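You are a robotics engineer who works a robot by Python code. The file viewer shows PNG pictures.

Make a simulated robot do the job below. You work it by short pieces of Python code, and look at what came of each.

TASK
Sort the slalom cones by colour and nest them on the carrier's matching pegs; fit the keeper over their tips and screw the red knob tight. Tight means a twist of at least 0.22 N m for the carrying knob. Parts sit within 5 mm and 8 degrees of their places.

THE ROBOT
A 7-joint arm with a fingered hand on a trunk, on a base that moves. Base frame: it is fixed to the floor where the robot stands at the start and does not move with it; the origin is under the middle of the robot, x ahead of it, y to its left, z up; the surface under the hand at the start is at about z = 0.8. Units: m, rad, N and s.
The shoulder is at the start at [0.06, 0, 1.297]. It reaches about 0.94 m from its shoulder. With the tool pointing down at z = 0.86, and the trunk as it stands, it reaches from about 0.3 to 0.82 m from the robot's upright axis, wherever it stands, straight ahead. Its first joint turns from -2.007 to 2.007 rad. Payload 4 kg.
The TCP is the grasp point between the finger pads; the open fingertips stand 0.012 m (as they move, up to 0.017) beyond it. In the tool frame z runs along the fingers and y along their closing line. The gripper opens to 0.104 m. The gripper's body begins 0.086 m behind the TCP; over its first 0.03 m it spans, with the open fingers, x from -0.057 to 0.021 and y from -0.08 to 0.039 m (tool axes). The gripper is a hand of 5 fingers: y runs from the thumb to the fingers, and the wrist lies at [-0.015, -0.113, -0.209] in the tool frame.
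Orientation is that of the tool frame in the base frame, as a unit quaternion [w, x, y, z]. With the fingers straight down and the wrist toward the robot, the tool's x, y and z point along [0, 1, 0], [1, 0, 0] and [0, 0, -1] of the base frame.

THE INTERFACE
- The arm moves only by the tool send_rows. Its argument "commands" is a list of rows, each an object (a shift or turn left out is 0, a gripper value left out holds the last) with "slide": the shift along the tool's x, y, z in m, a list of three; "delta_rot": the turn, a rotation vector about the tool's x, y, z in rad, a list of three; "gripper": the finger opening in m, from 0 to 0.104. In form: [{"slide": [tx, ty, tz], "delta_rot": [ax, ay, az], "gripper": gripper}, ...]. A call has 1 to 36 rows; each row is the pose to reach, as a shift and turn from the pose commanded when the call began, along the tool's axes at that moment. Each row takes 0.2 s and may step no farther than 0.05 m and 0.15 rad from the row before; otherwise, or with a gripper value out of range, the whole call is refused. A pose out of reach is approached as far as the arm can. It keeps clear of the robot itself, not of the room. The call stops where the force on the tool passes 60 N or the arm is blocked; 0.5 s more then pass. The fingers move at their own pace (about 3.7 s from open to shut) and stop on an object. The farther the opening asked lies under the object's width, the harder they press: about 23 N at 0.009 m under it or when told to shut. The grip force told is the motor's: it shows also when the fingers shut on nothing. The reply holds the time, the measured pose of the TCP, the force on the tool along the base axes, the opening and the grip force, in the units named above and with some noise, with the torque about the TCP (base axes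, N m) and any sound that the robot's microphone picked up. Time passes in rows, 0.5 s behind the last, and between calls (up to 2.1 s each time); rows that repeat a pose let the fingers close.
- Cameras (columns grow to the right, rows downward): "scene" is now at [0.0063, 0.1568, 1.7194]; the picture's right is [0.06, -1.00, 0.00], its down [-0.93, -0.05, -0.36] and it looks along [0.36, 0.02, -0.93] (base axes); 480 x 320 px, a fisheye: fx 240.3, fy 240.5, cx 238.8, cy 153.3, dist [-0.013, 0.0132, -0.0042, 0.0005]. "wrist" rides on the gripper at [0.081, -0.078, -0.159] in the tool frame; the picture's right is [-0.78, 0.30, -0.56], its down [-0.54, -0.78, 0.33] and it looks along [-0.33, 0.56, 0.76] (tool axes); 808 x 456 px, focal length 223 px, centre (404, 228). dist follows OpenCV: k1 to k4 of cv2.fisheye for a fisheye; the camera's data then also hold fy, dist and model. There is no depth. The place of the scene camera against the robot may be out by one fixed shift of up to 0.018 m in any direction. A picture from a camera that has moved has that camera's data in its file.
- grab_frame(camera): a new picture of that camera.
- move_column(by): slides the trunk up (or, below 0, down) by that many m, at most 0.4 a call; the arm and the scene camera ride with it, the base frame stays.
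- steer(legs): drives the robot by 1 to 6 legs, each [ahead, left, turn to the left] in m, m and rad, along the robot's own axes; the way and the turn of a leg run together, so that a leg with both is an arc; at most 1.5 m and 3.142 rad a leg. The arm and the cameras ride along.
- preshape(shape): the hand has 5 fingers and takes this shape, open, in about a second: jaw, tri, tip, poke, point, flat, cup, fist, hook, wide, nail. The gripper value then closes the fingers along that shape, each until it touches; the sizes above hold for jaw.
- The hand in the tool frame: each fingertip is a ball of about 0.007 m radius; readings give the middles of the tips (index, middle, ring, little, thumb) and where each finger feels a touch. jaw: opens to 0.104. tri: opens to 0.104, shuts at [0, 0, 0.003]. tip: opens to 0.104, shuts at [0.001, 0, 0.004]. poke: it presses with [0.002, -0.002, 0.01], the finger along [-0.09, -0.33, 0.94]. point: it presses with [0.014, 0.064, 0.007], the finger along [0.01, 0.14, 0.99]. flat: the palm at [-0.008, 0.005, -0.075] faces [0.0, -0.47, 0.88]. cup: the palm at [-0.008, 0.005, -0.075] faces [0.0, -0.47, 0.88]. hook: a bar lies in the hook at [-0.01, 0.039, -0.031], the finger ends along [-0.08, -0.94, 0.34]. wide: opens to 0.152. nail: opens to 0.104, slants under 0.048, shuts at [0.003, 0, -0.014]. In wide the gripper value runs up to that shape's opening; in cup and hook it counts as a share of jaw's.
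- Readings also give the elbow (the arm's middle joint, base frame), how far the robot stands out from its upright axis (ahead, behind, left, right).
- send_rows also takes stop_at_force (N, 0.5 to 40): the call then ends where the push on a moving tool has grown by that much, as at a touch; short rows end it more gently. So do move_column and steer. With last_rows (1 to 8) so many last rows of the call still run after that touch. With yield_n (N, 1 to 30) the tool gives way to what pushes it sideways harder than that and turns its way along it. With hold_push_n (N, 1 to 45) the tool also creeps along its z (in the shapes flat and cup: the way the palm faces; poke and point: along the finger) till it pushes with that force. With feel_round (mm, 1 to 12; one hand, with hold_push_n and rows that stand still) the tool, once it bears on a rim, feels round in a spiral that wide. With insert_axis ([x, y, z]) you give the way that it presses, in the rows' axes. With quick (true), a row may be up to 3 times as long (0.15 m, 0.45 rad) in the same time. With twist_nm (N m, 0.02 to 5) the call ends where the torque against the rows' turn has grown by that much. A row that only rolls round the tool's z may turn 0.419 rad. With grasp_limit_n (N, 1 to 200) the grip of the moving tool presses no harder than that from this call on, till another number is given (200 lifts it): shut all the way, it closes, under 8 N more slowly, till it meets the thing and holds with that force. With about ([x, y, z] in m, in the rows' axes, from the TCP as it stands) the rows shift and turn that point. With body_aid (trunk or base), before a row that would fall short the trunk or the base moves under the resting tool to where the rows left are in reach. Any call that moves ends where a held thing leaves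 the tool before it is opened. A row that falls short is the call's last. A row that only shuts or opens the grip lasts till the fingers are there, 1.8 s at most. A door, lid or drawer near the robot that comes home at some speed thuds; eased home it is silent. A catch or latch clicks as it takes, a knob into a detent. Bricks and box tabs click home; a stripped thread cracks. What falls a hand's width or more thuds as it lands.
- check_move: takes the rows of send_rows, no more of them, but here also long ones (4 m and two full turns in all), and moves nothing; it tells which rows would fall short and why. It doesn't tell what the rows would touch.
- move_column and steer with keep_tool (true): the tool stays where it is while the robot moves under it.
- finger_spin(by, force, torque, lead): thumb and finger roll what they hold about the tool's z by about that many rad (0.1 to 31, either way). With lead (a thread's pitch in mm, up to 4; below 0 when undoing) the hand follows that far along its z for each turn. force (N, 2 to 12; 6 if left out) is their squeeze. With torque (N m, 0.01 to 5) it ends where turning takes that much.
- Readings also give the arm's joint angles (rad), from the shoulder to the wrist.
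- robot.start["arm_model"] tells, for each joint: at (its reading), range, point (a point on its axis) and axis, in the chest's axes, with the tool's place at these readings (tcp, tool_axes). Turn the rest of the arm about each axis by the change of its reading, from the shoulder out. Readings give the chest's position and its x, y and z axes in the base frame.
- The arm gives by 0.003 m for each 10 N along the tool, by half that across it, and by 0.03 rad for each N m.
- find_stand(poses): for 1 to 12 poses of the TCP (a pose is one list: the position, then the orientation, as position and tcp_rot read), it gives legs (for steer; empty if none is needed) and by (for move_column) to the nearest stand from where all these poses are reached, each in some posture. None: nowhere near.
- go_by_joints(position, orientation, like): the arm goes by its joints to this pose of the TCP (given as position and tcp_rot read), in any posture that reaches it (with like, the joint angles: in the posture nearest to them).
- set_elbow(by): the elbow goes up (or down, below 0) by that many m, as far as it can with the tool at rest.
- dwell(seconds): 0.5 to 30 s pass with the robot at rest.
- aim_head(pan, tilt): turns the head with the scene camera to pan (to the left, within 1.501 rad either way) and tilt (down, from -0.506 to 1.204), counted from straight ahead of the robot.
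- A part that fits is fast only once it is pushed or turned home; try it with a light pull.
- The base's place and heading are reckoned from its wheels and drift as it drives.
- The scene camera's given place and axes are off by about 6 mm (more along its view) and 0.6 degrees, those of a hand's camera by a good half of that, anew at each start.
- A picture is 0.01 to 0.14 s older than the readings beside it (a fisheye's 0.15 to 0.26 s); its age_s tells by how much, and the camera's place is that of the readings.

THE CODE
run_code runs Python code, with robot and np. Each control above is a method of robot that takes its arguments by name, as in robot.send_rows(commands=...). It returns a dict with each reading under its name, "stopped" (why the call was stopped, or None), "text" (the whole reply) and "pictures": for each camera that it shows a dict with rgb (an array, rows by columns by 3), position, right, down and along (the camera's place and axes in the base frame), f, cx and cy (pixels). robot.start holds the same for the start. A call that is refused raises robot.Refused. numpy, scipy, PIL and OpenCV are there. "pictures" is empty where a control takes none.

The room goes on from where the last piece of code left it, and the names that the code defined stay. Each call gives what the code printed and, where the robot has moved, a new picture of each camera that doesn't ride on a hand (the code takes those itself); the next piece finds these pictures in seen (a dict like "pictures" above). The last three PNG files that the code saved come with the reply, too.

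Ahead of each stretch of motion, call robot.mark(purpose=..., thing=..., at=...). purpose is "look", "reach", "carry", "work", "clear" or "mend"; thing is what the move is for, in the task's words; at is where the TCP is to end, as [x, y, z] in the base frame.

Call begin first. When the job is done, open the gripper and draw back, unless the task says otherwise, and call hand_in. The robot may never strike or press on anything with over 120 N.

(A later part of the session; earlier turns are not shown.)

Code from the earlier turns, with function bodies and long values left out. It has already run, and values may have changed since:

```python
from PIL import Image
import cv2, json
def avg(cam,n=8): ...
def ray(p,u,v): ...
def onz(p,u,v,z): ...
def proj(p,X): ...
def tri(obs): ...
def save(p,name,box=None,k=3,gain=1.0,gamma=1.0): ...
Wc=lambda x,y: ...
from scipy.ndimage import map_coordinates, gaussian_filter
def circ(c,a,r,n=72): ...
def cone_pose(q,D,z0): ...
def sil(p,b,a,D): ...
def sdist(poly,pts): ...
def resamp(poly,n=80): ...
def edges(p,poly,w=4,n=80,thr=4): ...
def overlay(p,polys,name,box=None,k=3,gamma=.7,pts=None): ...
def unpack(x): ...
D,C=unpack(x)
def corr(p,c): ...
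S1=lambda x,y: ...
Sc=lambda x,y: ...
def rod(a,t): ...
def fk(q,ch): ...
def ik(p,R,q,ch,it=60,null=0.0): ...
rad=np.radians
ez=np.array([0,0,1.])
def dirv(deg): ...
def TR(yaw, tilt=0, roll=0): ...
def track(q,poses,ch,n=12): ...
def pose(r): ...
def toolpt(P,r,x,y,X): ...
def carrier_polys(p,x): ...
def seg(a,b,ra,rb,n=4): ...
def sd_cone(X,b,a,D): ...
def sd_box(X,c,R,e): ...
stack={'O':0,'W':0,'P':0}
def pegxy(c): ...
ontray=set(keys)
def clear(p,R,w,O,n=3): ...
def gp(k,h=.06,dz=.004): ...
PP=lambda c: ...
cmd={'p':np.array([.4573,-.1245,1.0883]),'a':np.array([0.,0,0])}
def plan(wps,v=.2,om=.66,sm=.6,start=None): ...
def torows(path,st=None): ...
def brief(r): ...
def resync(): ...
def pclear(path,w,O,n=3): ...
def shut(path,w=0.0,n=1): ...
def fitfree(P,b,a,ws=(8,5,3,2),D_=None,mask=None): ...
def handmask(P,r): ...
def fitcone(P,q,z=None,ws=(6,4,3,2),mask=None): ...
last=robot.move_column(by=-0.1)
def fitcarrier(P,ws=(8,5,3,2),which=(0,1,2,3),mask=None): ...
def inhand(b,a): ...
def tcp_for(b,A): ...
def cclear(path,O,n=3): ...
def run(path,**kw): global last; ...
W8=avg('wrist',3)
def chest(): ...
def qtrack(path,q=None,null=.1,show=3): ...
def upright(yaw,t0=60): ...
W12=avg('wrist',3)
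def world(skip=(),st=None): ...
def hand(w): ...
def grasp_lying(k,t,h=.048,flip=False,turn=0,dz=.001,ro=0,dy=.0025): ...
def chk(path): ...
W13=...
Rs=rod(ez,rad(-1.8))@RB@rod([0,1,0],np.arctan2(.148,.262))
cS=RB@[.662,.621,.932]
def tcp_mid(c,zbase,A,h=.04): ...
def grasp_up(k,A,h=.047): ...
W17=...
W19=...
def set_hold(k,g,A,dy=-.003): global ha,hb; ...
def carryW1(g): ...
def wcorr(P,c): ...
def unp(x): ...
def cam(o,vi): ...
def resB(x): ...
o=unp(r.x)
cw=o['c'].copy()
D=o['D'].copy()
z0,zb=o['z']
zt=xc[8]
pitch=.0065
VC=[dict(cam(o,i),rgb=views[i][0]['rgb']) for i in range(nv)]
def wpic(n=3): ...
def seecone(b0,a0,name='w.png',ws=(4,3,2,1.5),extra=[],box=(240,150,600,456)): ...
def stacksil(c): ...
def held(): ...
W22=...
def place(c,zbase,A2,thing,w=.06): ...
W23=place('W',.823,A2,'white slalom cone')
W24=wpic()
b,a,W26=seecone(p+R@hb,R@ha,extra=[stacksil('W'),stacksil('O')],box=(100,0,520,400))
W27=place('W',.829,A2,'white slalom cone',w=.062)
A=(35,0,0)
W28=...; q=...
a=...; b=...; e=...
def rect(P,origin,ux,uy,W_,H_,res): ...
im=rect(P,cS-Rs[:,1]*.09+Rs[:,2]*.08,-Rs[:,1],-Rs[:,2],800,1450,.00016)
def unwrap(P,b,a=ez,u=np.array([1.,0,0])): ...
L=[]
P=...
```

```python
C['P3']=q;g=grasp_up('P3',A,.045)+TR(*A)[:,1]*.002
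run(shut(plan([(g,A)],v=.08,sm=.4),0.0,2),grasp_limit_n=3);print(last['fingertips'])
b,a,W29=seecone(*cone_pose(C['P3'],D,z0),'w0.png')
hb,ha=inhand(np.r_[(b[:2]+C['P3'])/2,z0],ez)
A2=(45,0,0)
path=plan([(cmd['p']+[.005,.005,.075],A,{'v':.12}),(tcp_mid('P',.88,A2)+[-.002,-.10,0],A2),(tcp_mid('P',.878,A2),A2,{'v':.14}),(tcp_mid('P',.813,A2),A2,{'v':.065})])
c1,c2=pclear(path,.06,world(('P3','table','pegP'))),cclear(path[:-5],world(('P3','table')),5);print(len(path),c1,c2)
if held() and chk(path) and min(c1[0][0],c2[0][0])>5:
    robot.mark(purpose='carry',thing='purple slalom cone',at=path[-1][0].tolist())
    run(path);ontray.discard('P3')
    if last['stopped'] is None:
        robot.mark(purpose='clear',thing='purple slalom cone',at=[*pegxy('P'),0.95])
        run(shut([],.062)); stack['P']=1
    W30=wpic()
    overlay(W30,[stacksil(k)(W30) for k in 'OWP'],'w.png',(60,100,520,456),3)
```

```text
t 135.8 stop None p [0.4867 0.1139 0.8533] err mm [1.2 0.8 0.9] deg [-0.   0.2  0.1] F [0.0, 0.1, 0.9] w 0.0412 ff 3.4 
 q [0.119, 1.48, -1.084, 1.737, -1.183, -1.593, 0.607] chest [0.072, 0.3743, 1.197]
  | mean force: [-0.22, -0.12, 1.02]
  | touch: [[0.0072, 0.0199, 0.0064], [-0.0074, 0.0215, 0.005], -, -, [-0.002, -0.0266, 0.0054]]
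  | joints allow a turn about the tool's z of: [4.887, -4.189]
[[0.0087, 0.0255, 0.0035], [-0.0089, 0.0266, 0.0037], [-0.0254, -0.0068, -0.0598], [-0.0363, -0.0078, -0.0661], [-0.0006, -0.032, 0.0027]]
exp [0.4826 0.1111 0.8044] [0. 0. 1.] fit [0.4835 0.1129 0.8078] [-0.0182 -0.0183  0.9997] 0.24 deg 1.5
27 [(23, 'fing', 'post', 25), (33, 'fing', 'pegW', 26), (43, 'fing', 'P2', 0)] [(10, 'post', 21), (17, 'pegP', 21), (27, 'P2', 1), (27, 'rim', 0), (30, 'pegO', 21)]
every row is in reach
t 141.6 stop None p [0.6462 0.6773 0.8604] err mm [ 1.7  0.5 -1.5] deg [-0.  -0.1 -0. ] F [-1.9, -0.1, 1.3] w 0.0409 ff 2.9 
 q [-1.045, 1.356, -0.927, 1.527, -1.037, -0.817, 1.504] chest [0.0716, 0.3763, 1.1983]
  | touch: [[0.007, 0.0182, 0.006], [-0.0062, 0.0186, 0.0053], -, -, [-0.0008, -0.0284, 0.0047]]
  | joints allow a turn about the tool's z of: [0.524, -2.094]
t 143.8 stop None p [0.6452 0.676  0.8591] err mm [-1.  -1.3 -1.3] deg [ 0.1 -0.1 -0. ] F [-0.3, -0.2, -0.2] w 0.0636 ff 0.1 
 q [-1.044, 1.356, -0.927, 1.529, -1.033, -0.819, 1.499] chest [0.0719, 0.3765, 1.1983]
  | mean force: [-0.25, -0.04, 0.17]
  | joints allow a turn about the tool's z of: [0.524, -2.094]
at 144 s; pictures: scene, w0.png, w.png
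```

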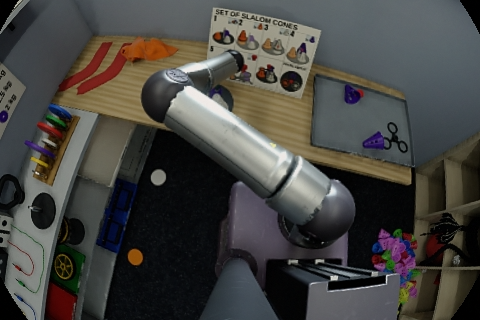

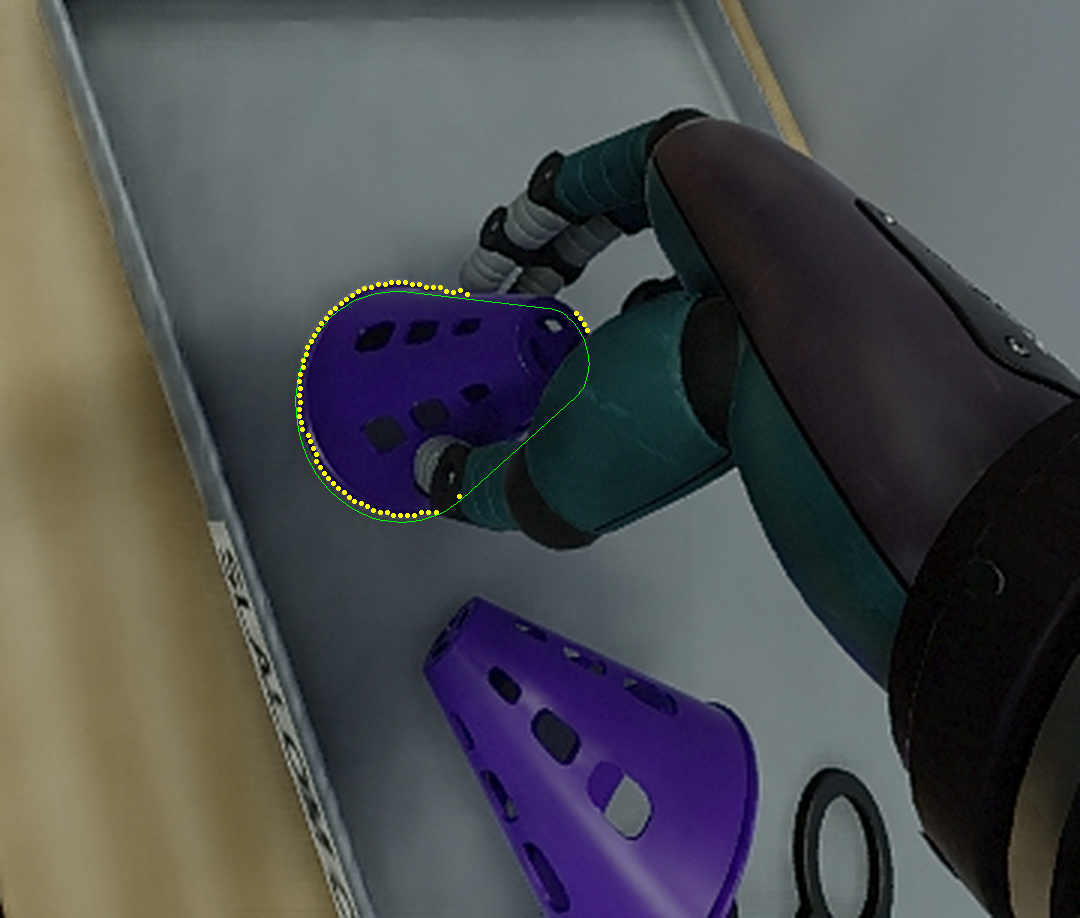

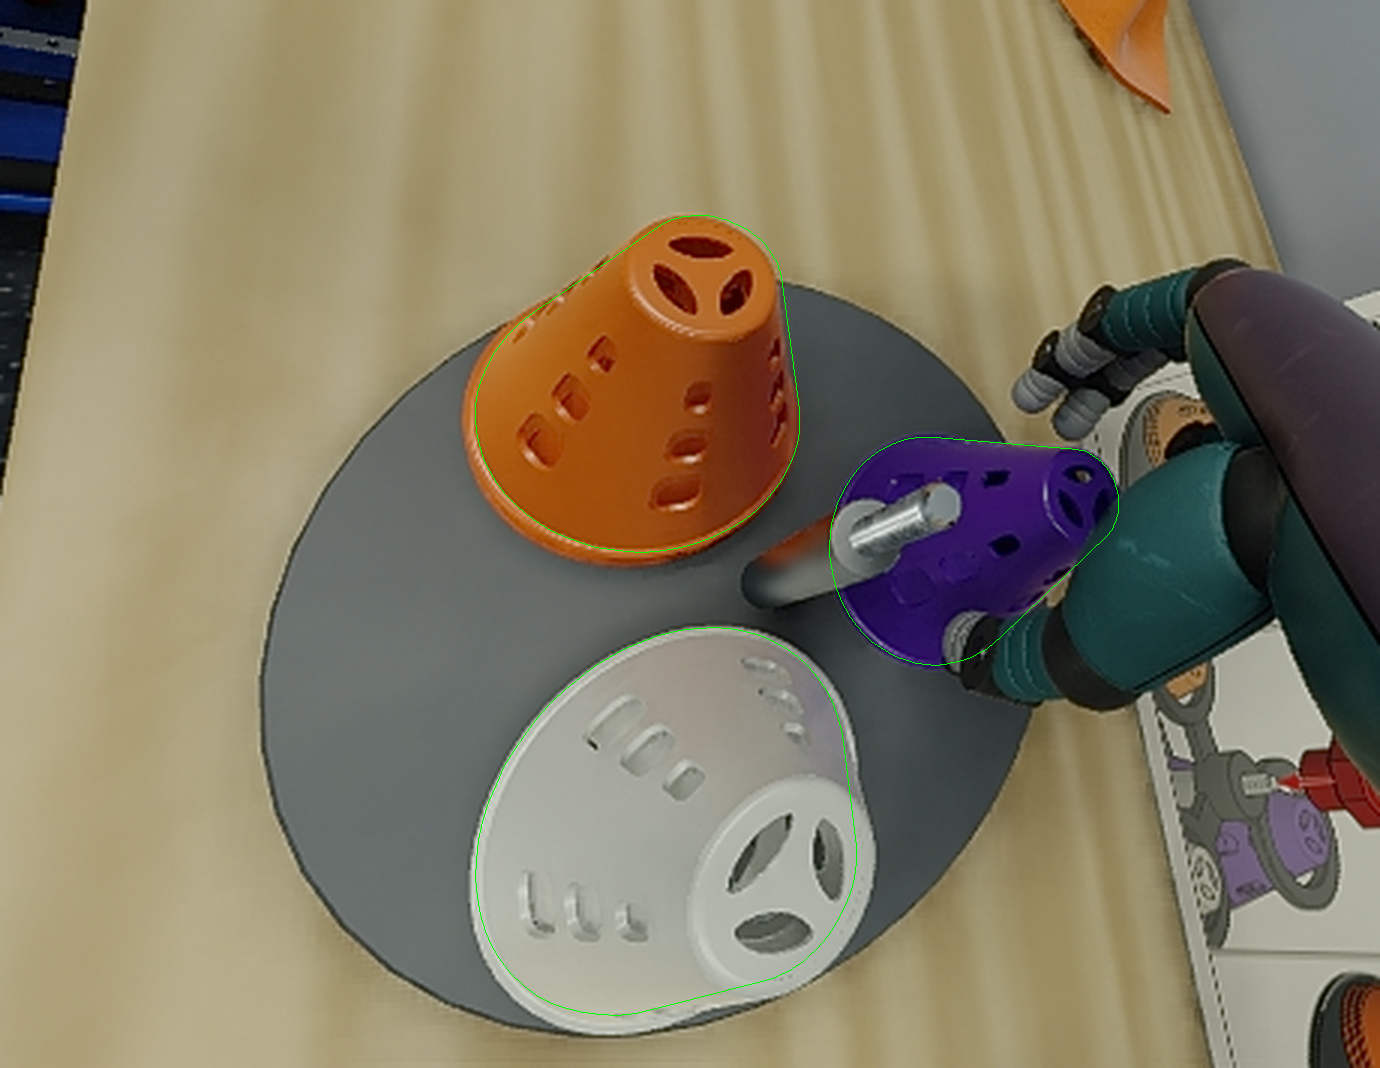

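```python
b,a,e,E=fitfree(W30,np.r_[pegxy('W'),zt+.018],ez,ws=(3,2,1.5,1.5));print(b,a,e,pegxy('W'))
A=(-8,0,0);g=np.r_[pegxy('W'),.8275+.050]+TR(*A)[:,1]*.003
c0,a0=cmd['p'],cmd['a']
path=plan([(c0+[0,-.002,.08],a0,{'v':.12}),(g+[0,0,.062],A),(g,A,{'v':.08})])
cl=pclear(path,.062,world(),5);print(len(path),cl)
if chk(path) and cl[0][0]>4:
    robot.mark(purpose='reach',thing='white slalom cone',at=g.tolist())
    run(path)
    b,a,W31=seecone(np.r_[pegxy('W'),.8272],ez,'w0.png',ws=(1.5,1.5))
    run(shut([],0.0,2),grasp_limit_n=3);print(last['fingertips'])
    b,a,W32=seecone(np.r_[pegxy('W'),.8272],ez,ws=(1.5,1.5))
```

```text
[0.55   0.6404 0.8321] [0.0022 0.0158 0.9999] 0.2259715863759839 [0.5504 0.6403]
17 [(5, 'fing', 'pegP', 0), (6, 'fing', 'pegW', 16), (14, 'curl', 'pegW', 16), (15, 'curl', 'pegP', 0), (26, 'fing', 'post', 9)]
every row is in reach
t 147.5 stop None p [0.5528 0.6412 0.8803] err mm [-0.6  1.4  2.8] deg [-0.1  0.1 -0.1] F [0.3, -0.1, -0.2] w 0.0636 ff 0.1 
 q [-1.442, 1.246, -0.939, 1.857, -1.531, -0.255, 2.843] chest [0.0711, 0.3767, 1.1979]
  | joints allow a turn about the tool's z of: [0.0, 0.0]
exp [0.5504 0.6403 0.8272] [0. 0. 1.] fit [0.5504 0.6409 0.8299] [-0.009   0.0212  0.9997] 0.21 deg 1.3
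t 149.4 stop None p [0.5528 0.6411 0.8805] err mm [ 0.  -0.1  0.2] deg [-0.1  0.1 -0.1] F [0.9, 0.4, 0.8] w 0.0378 ff 2.3 
 q [-1.442, 1.246, -0.939, 1.857, -1.532, -0.255, 2.845] chest [0.0711, 0.3766, 1.1979]
  | mean force: [0.18, 0.01, 0.12]
  | touch: [[0.0079, 0.0193, 0.006], [-0.0086, 0.0199, 0.0059], -, -, [-0.0002, -0.0248, 0.0043]]
  | joints allow a turn about the tool's z of: [0.0, 0.0]
[[0.0085, 0.0241, 0.0044], [-0.0093, 0.0251, 0.0039], [-0.0249, -0.0059, -0.0601], [-0.0362, -0.0074, -0.0663], [-0.0003, -0.0293, 0.0037]]
exp [0.5504 0.6403 0.8272] [0. 0. 1.] fit [0.5496 0.641  0.8308] [-0.038   0.0108  0.9992] 0.27 deg 2.3
at 149 s; pictures: scene, w0.png, w.png
```

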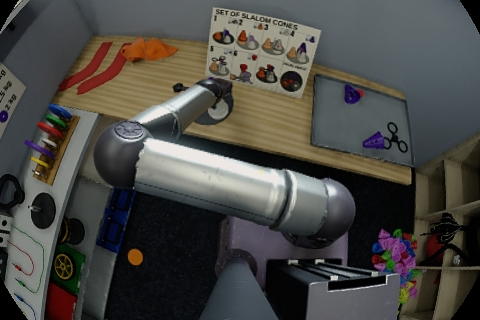

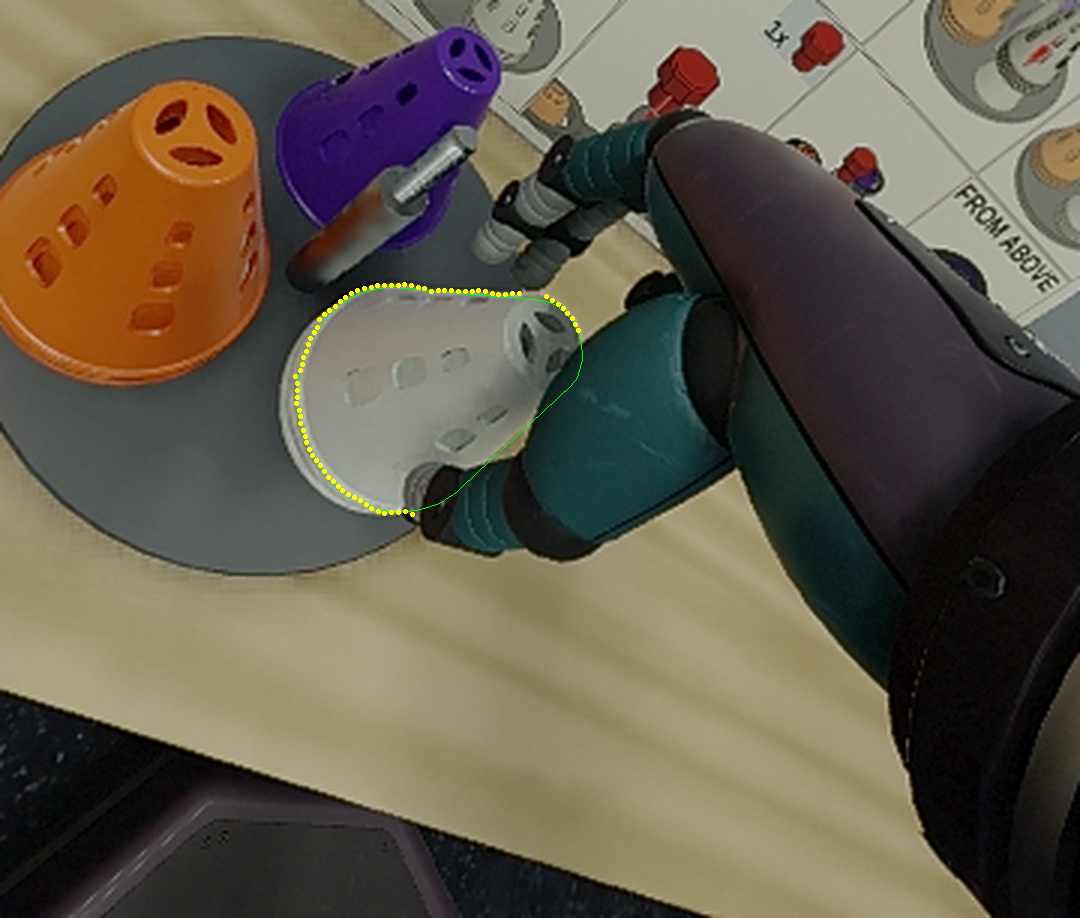

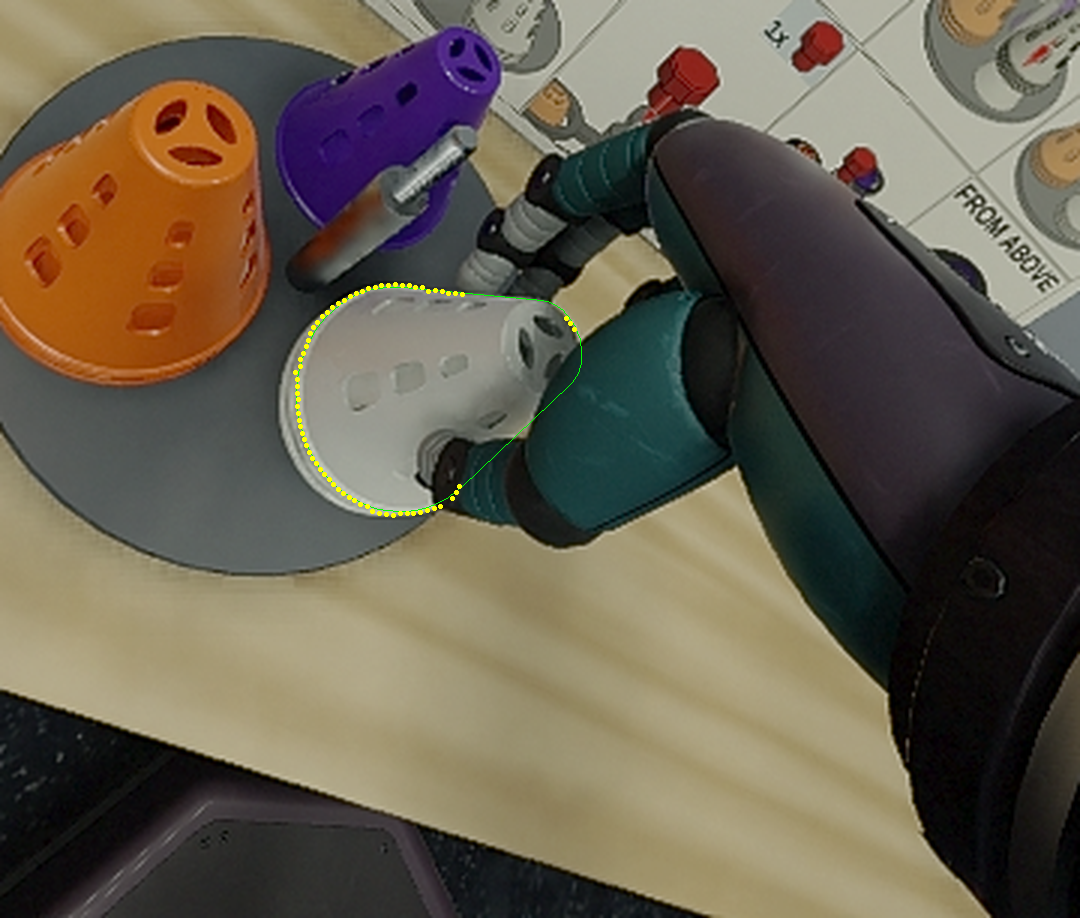

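```python
c0,a0=cmd['p'].copy(),cmd['a'].copy()
for dy in (12.5,-10):
    path=plan([(c0+[0,0,.002],a0+[1,0,0],{'t':.3}),(c0+[0,0,.002],a0+[dy,0,0],{'t':.8})],sm=.3);chk(path);qtrack(path,null=0,show=10)
print(last['elbow'])
L=[unwrap(P,np.r_[pegxy('W'),z]) for P,z in [(W27,.8272),(W30,.83),(W31,.829),(W32,.829)]]+[unwrap(P,np.r_[pegxy('P'),zt]) for P in (W30,W31)]
save(np.vstack(L),'w.png',None,1)
```

```text
every row is in reach
0 [-1.43  1.25 -0.94  1.85 -1.52 -0.26  2.83] 0.0
6 [-1.46  1.33 -1.04  1.9  -1.07 -0.46  2.27] 0.0
would fall short: row 5, 6, 7 (row 5: joint 7 at its end (1 is at the shoulder); short by 0.001 m and 0.07 rad; another posture of the arm reaches the last pose; with body_aid the robot looks for a place from which the rows are in reach)
0 [-1.43  1.25 -0.94  1.85 -1.52 -0.26  2.83] 0.0
6 [-1.62  1.62 -1.3   1.8  -1.57 -0.68  3.  ] 0.099
[0.1701, 0.7027, 1.3115]
at 149 s; pictures: scene, w.png
```

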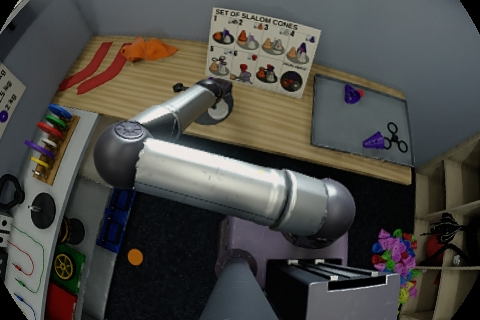

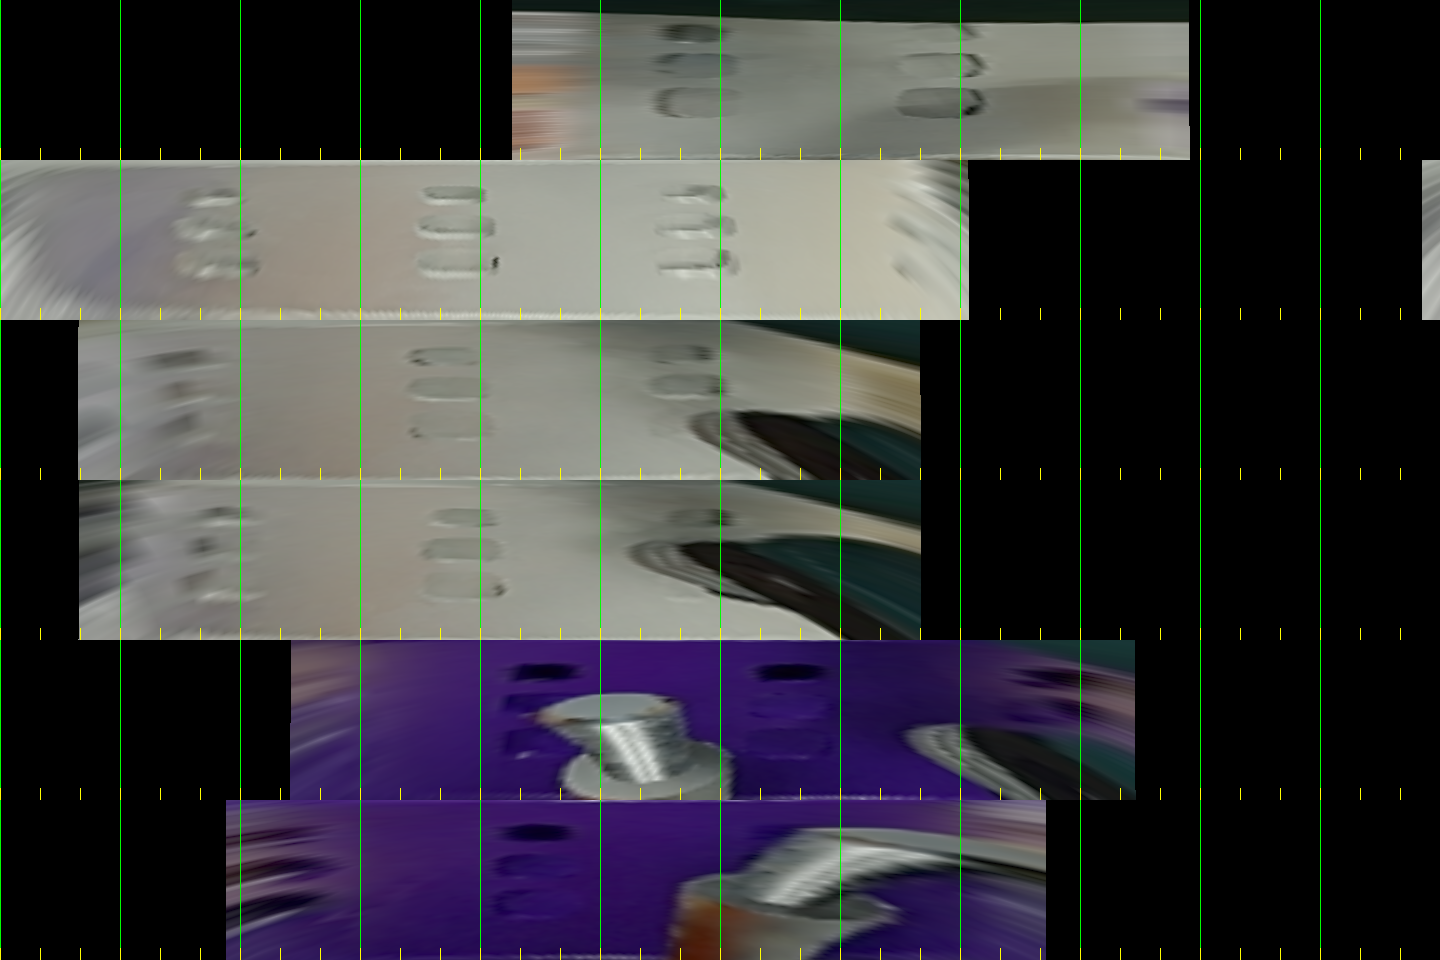

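```python
robot.mark(purpose='work',thing='white slalom cone',at=(c0-[0,0,.005]).tolist())
path=plan([(c0+[0,0,.002],a0+[1,0,0],{'t':.3}),(c0+[0,0.0005,.002],a0+[12,0,0],{'t':.8}),(c0+[0,0.0005,-.008],a0+[12,0,0],{'t':1.2})],sm=.3)
run(path,stop_at_force=5)
W33=wpic()
run(shut([],.058))
W34=wpic()
def rimfit(P,c,z):
    b,a,e,E=fitfree(P,np.r_[pegxy(c),z],ez,ws=(2,1.5,1.5),mask=handmask(P,last));print(c,b,a,round(e,2));return b,a
rimfit(W34,'W',.826)
ims=[]
for P in (W31,W33,W34):
    overlay(P,[proj(P,circ(np.r_[pegxy('W'),z],ez,r_)) for z,r_ in ((zt,D[0]),(zt+.012+.08,.012))],'t.png',(320,230,450,340),6,gamma=1.0);ims.append(np.asarray(Image.open('t.png')))
Image.fromarray(np.hstack(ims)).save('w0.png')
save(np.vstack([unwrap(P,np.r_[pegxy('W'),.829]) for P in (W31,W33,W34)]),'w.png',None,1)
import os;os.remove('t.png')
```

```text
t 152.1 stop stopped in row 11: the force on the tool changed by as much as was asked; the commanded pose now lies on the row's line, as far along as the tool got p [0.5528 0.6408 0.88  ] err mm [0. 0. 0.] deg [ 0. -0. -0.] F [-0.1, 0.4, 2.3] w 0.0374 ff 3.4 
 q [-1.463, 1.319, -1.025, 1.901, -1.084, -0.442, 2.285] chest [0.0726, 0.3766, 1.1981]
  | touch: [[0.0079, 0.0194, 0.0051], [-0.008, 0.0206, 0.0069], -, -, [-0.0015, -0.0248, 0.0049]]
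  | joints allow a turn about the tool's z of: [0.175, -4.887]
  | stopped in row 11: the force on the tool changed by as much as was asked; the commanded pose now lies on the row's line, as far along as the tool got
t 153.5 stop None p [0.5525 0.6398 0.8792] err mm [-0.3 -1.  -0.8] deg [ 0. -0. -0.] F [-0.4, -0.7, -0.2] w 0.0595 ff 0.0 
 q [-1.464, 1.321, -1.025, 1.901, -1.08, -0.442, 2.283] chest [0.0727, 0.3766, 1.1982]
  | mean force: [0.03, 0.2, 0.51]
  | joints allow a turn about the tool's z of: [0.175, -4.887]
W [0.551  0.6404 0.8281] [-0.0168  0.0015  0.9999] 0.24
at 154 s; pictures: scene, w.png
```

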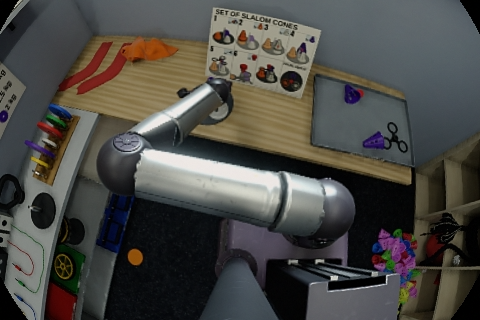

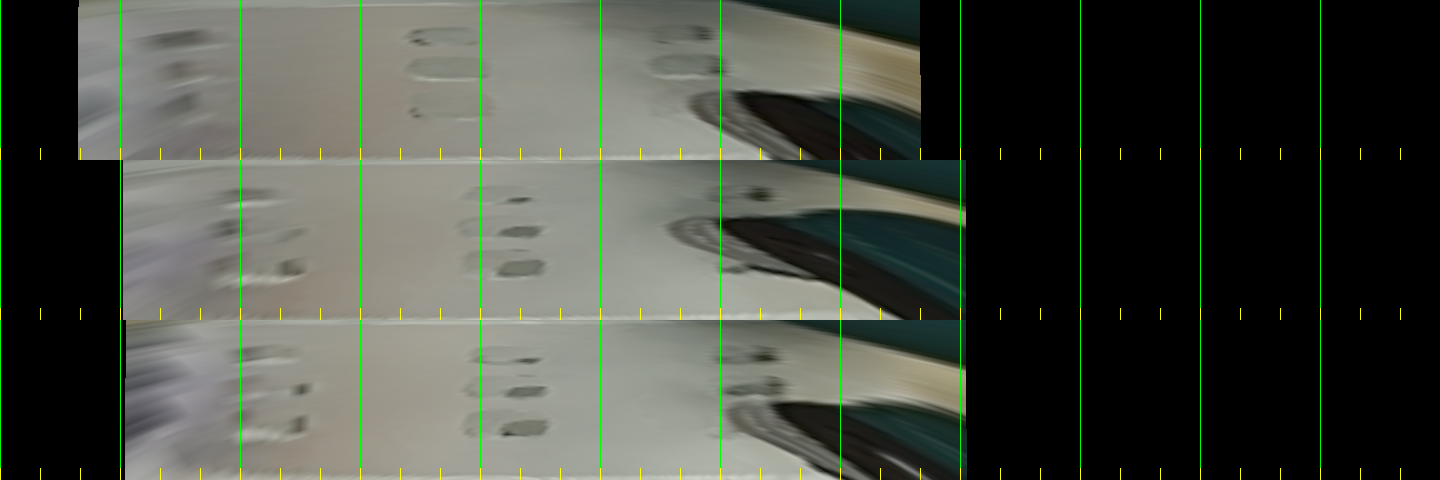

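```python
def topview(P,c,z,res=.0001,n=360):
    o=np.r_[pegxy(c),z]-np.array([1,-1,0])*res*n/2;im=rect(P,o,np.array([1.,0,0]),np.array([0,-1.,0]),n,n,res)
    im=255*np.clip(im/255,0,1)**.8;im=np.ascontiguousarray(im);cv2.circle(im,(n//2,n//2),int(.012/res),(0,255,0),1);cv2.circle(im,(n//2,n//2),2,(0,255,0),1);return im
ims=[]
for P in (W31,W34):
    overlay(P,[proj(P,circ(np.r_[pegxy('W'),z],ez,r_)) for z,r_ in ((zt,D[0]),(zt+.012,D[0]),(zt+.012+.08,.012))],'w0.png',(320,230,450,340),7,gamma=1.0);ims.append(np.asarray(Image.open('w0.png')))
Image.fromarray(np.hstack(ims)).save('w0.png')
save(np.vstack([np.hstack([topview(P,c,z) for P in (W30,W31,W33,W34)]) for c,z in (('W',.902),('O',.902),('P',.89))]),'w.png',None,1)
for P in (W30,W31,W34):
    rimfit(P,'O',.823);rimfit(P,'P',.81);rimfit(P,'W',.828)
```

```text
O [0.5662 0.7366 0.8228] [-0.0151 -0.006   0.9999] 0.21
P [0.6421 0.6749 0.8084] [ 0.0141 -0.0075  0.9999] 0.25
W [0.5501 0.6405 0.8316] [0.0025 0.0117 0.9999] 0.2
O [0.5669 0.736  0.8237] [-0.0269  0.0034  0.9996] 0.26
P [0.6407 0.6745 0.8115] [-0.0098  0.0082  0.9999] 0.26
W [0.551  0.6409 0.8282] [-0.0007  0.0072  1.    ] 0.23
O [0.5655 0.7355 0.8245] [-0.0187 -0.0015  0.9998] 0.4
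P [0.6425 0.674  0.8102] [-0.0182  0.008   0.9998] 0.25
W [0.551  0.6404 0.8283] [-0.0182  0.0028  0.9998] 0.26
at 154 s; pictures: w0.png, w.png
```

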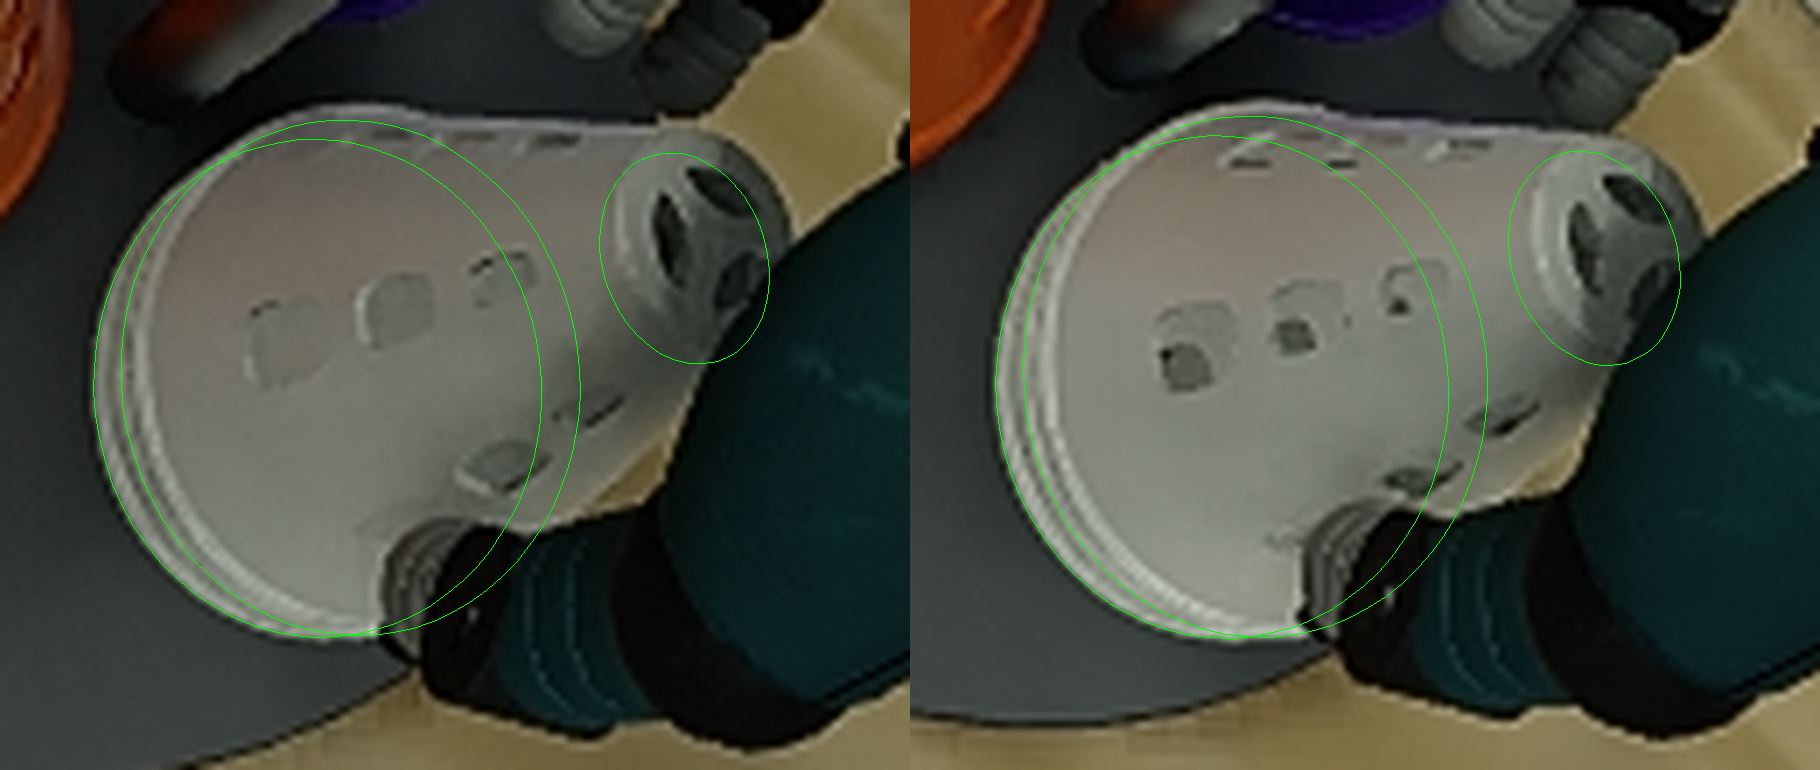

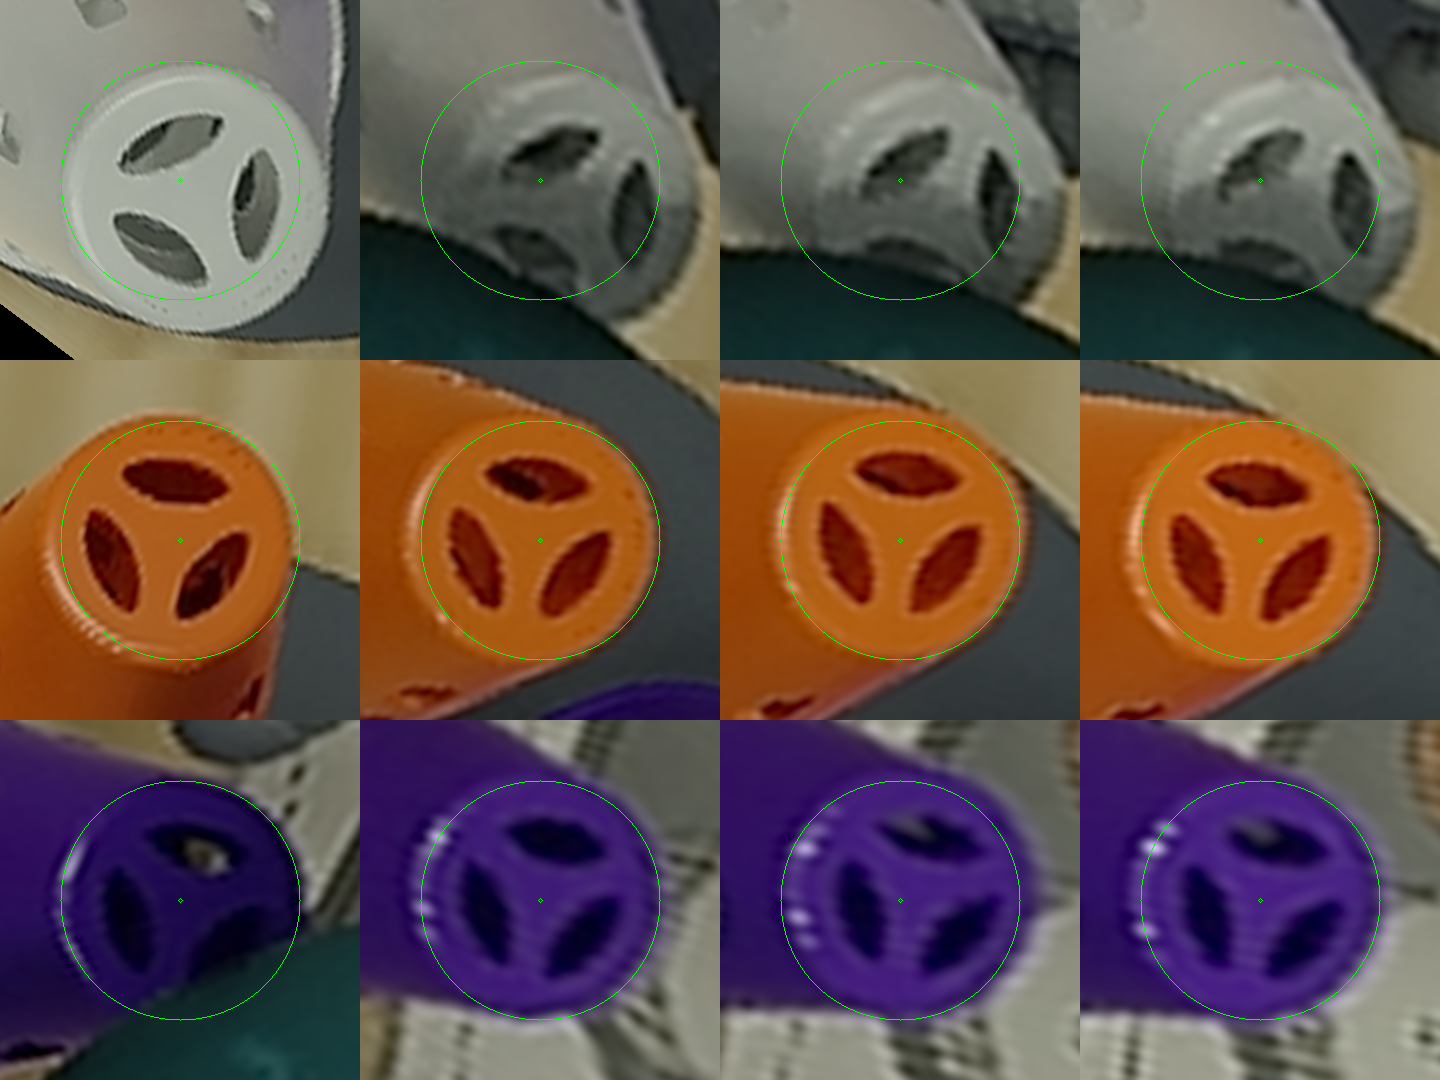

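```python
L=[]
for P,k in [(VC[5],'O2'),(VC[0],'O2'),(VC[6],'O1'),(VC[7],'W1'),(VC[0],'W1'),(W24,'W2'),(VC[0],'W2'),(W28,'P2'),(VC[0],'P2')]:
    b,a=cone_pose(o[k],D,z0);L.append(np.roll(unwrap(P,b,a,ez),720,1))
save(np.vstack(L),'w.png',None,1)
```

```text
at 154 s; pictures: w.png
```

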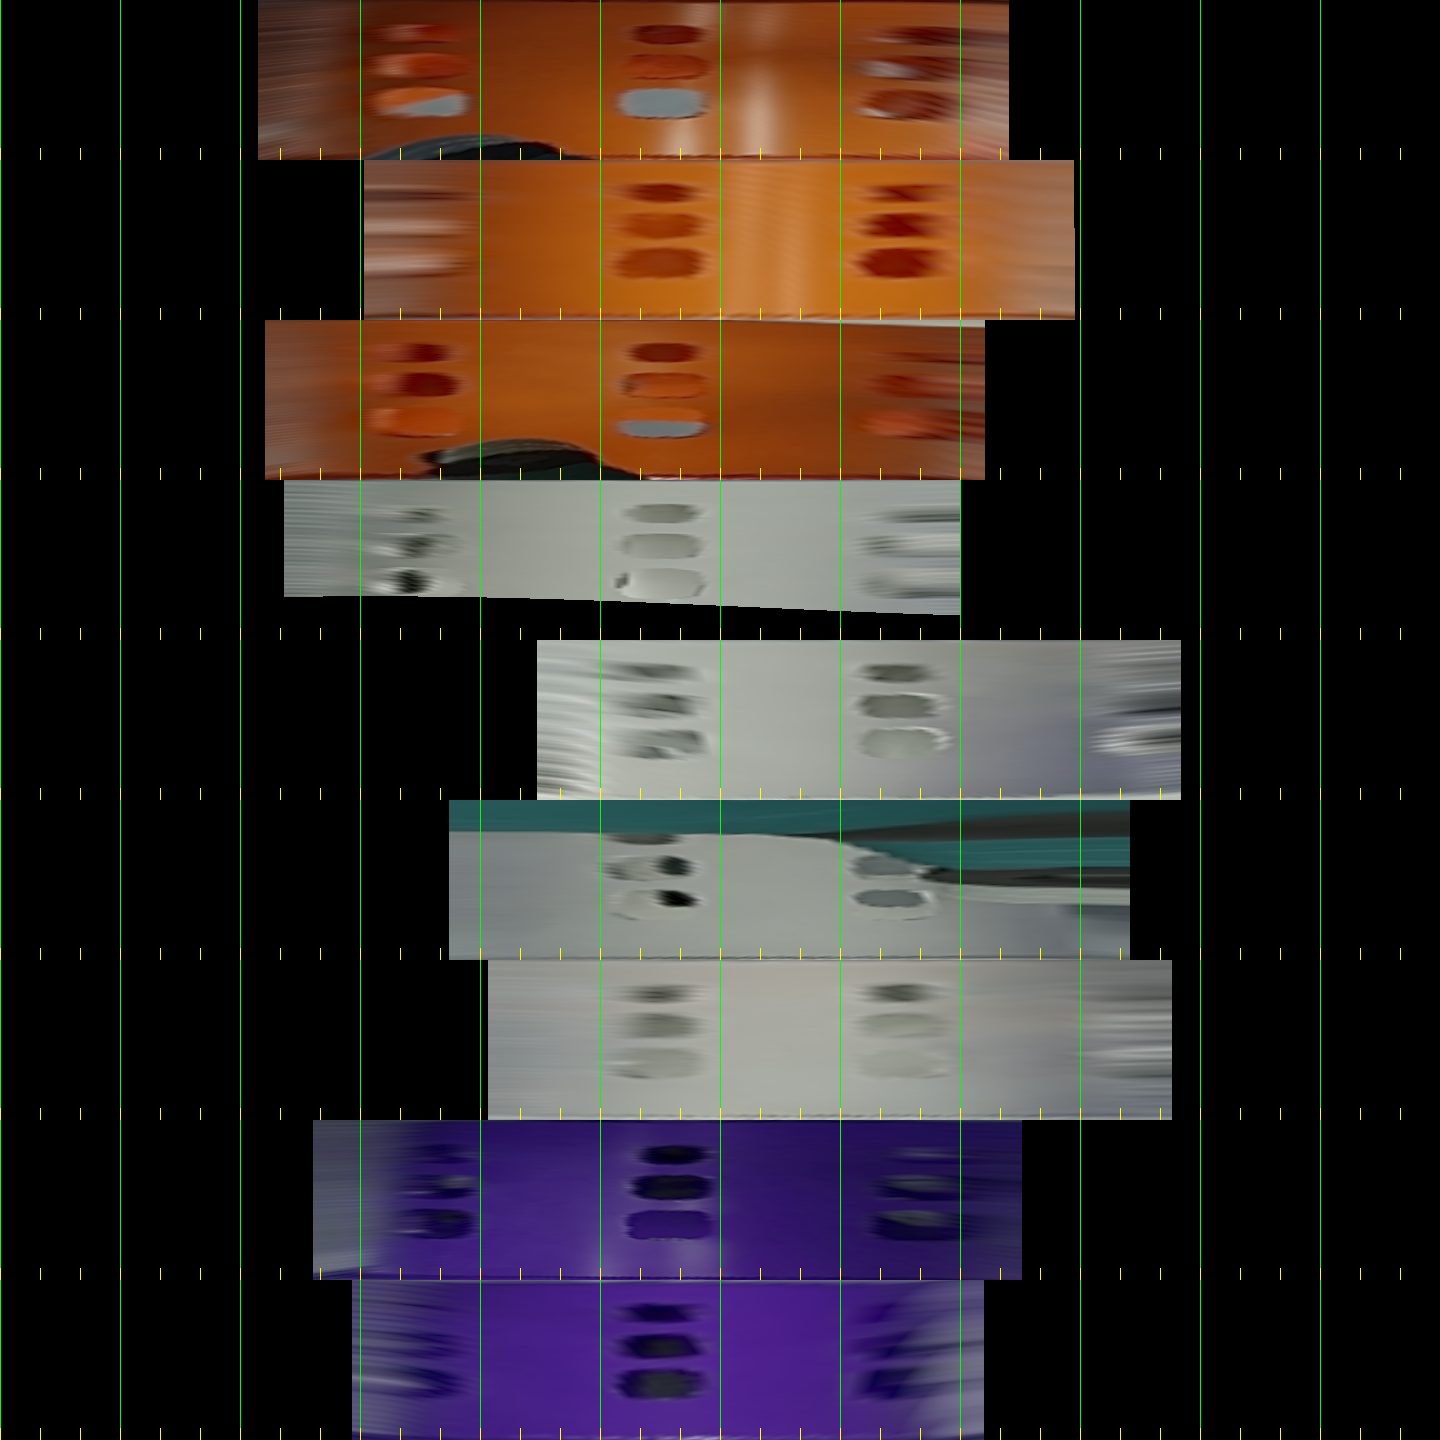

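```python
run(shut([],0.0,2),grasp_limit_n=3);print(last['fingertips'])
W35=wpic()
def uz(P,c,z,lo=95,hi=165): return unwrap(P,np.r_[pegxy(c),z])[:,lo*4:hi*4]
save(np.hstack([uz(P,'W',.828) for P in (W34,W35)]),'w.png',None,3)
```

```text
t 155.3 stop None p [0.5524 0.6398 0.8794] err mm [-0.1  0.   0.2] deg [ 0.2  0.  -0.1] F [-0.5, 0.0, 0.7] w 0.0378 ff 3.0 
 q [-1.464, 1.321, -1.025, 1.901, -1.08, -0.442, 2.285] chest [0.0727, 0.3766, 1.1982]
  | mean force: [0.01, 0.14, 0.23]
  | touch: [[0.0064, 0.0176, 0.0058], [-0.0075, 0.0189, 0.0059], -, -, [-0.0008, -0.0256, 0.0052]]
  | joints allow a turn about the tool's z of: [0.175, -4.887]
[[0.0082, 0.0233, 0.0038], [-0.0089, 0.0235, 0.0048], [-0.0243, -0.0063, -0.06], [-0.0358, -0.0073, -0.066], [-0.0002, -0.0309, 0.0037]]
at 155 s; pictures: scene, w.png
```

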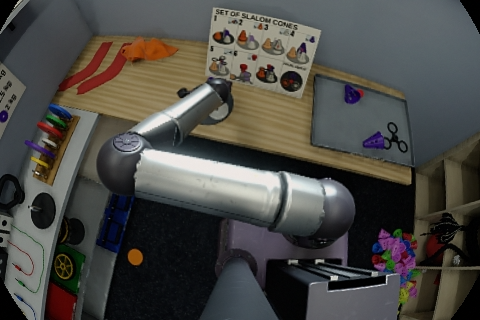

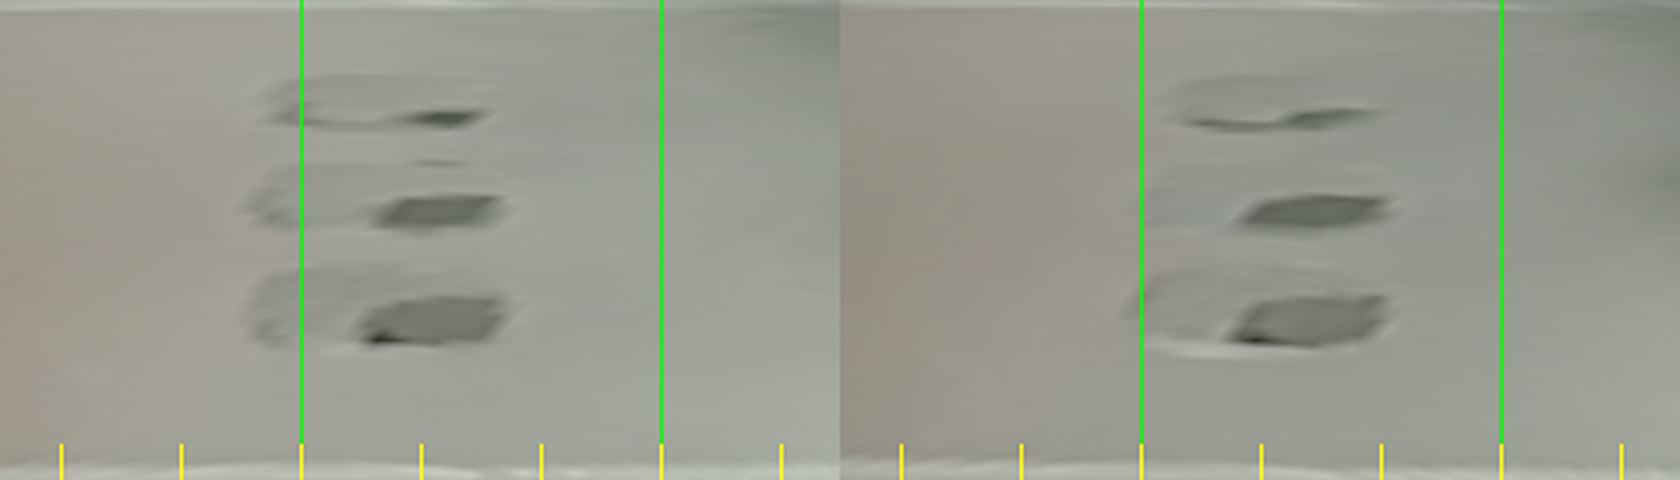

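```python
c0,a0=cmd['p'].copy(),cmd['a'].copy()
path=plan([(c0+[0,0,.0025],a0+[.5,0,0],{'t':.3}),(c0+[0,0.0005,.0025],a0+[8,0,0],{'t':.7}),(c0+[0,0.0005,-.007],a0+[8,0,0],{'t':1.0})],sm=.3)
print(pclear(path,.04,world(('pegW',))))
run(shut(path,None,2),stop_at_force=12)
W36=wpic()
save(np.hstack([uz(P,'W',.828,105,175) for P in (W35,W36)]),'w.png',None,3)
def cmp(Ps,c='W'):
    ims=[]
    for P in Ps:
        overlay(P,[proj(P,circ(np.r_[pegxy(c),z],ez,r_)) for z,r_ in ((zt,D[0]),(zt+.012,D[0]),(zt+.012+.08,.012))],'w0.png',(320,230,450,340),7,gamma=1.0);ims.append(np.asarray(Image.open('w0.png')))
    Image.fromarray(np.hstack(ims)).save('w0.png')
cmp([W35,W36])
```

```text
[(12, 'fing', 'post', 5), (35, 'palm', 'post', 11), (41, 'fing', 'pegP', 0)]
t 158.4 stop None p [0.5536 0.642  0.8753] err mm [1.2 1.7 2.9] deg [0.2 0.  0.1] F [0.0, 0.3, 7.6] w 0.0379 ff 2.7 
 q [-1.471, 1.401, -1.084, 1.915, -0.93, -0.604, 2.087] chest [0.0713, 0.378, 1.1978]
  | mean force: [-0.5, 0.21, 6.98]
  | touch: [[0.0073, 0.018, 0.0062], [-0.0074, 0.0199, 0.0051], -, -, [-0.0017, -0.0262, 0.0048]]
  | joints allow a turn about the tool's z of: [0.175, -4.363]
at 158 s; pictures: scene, w.png, w0.png
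```

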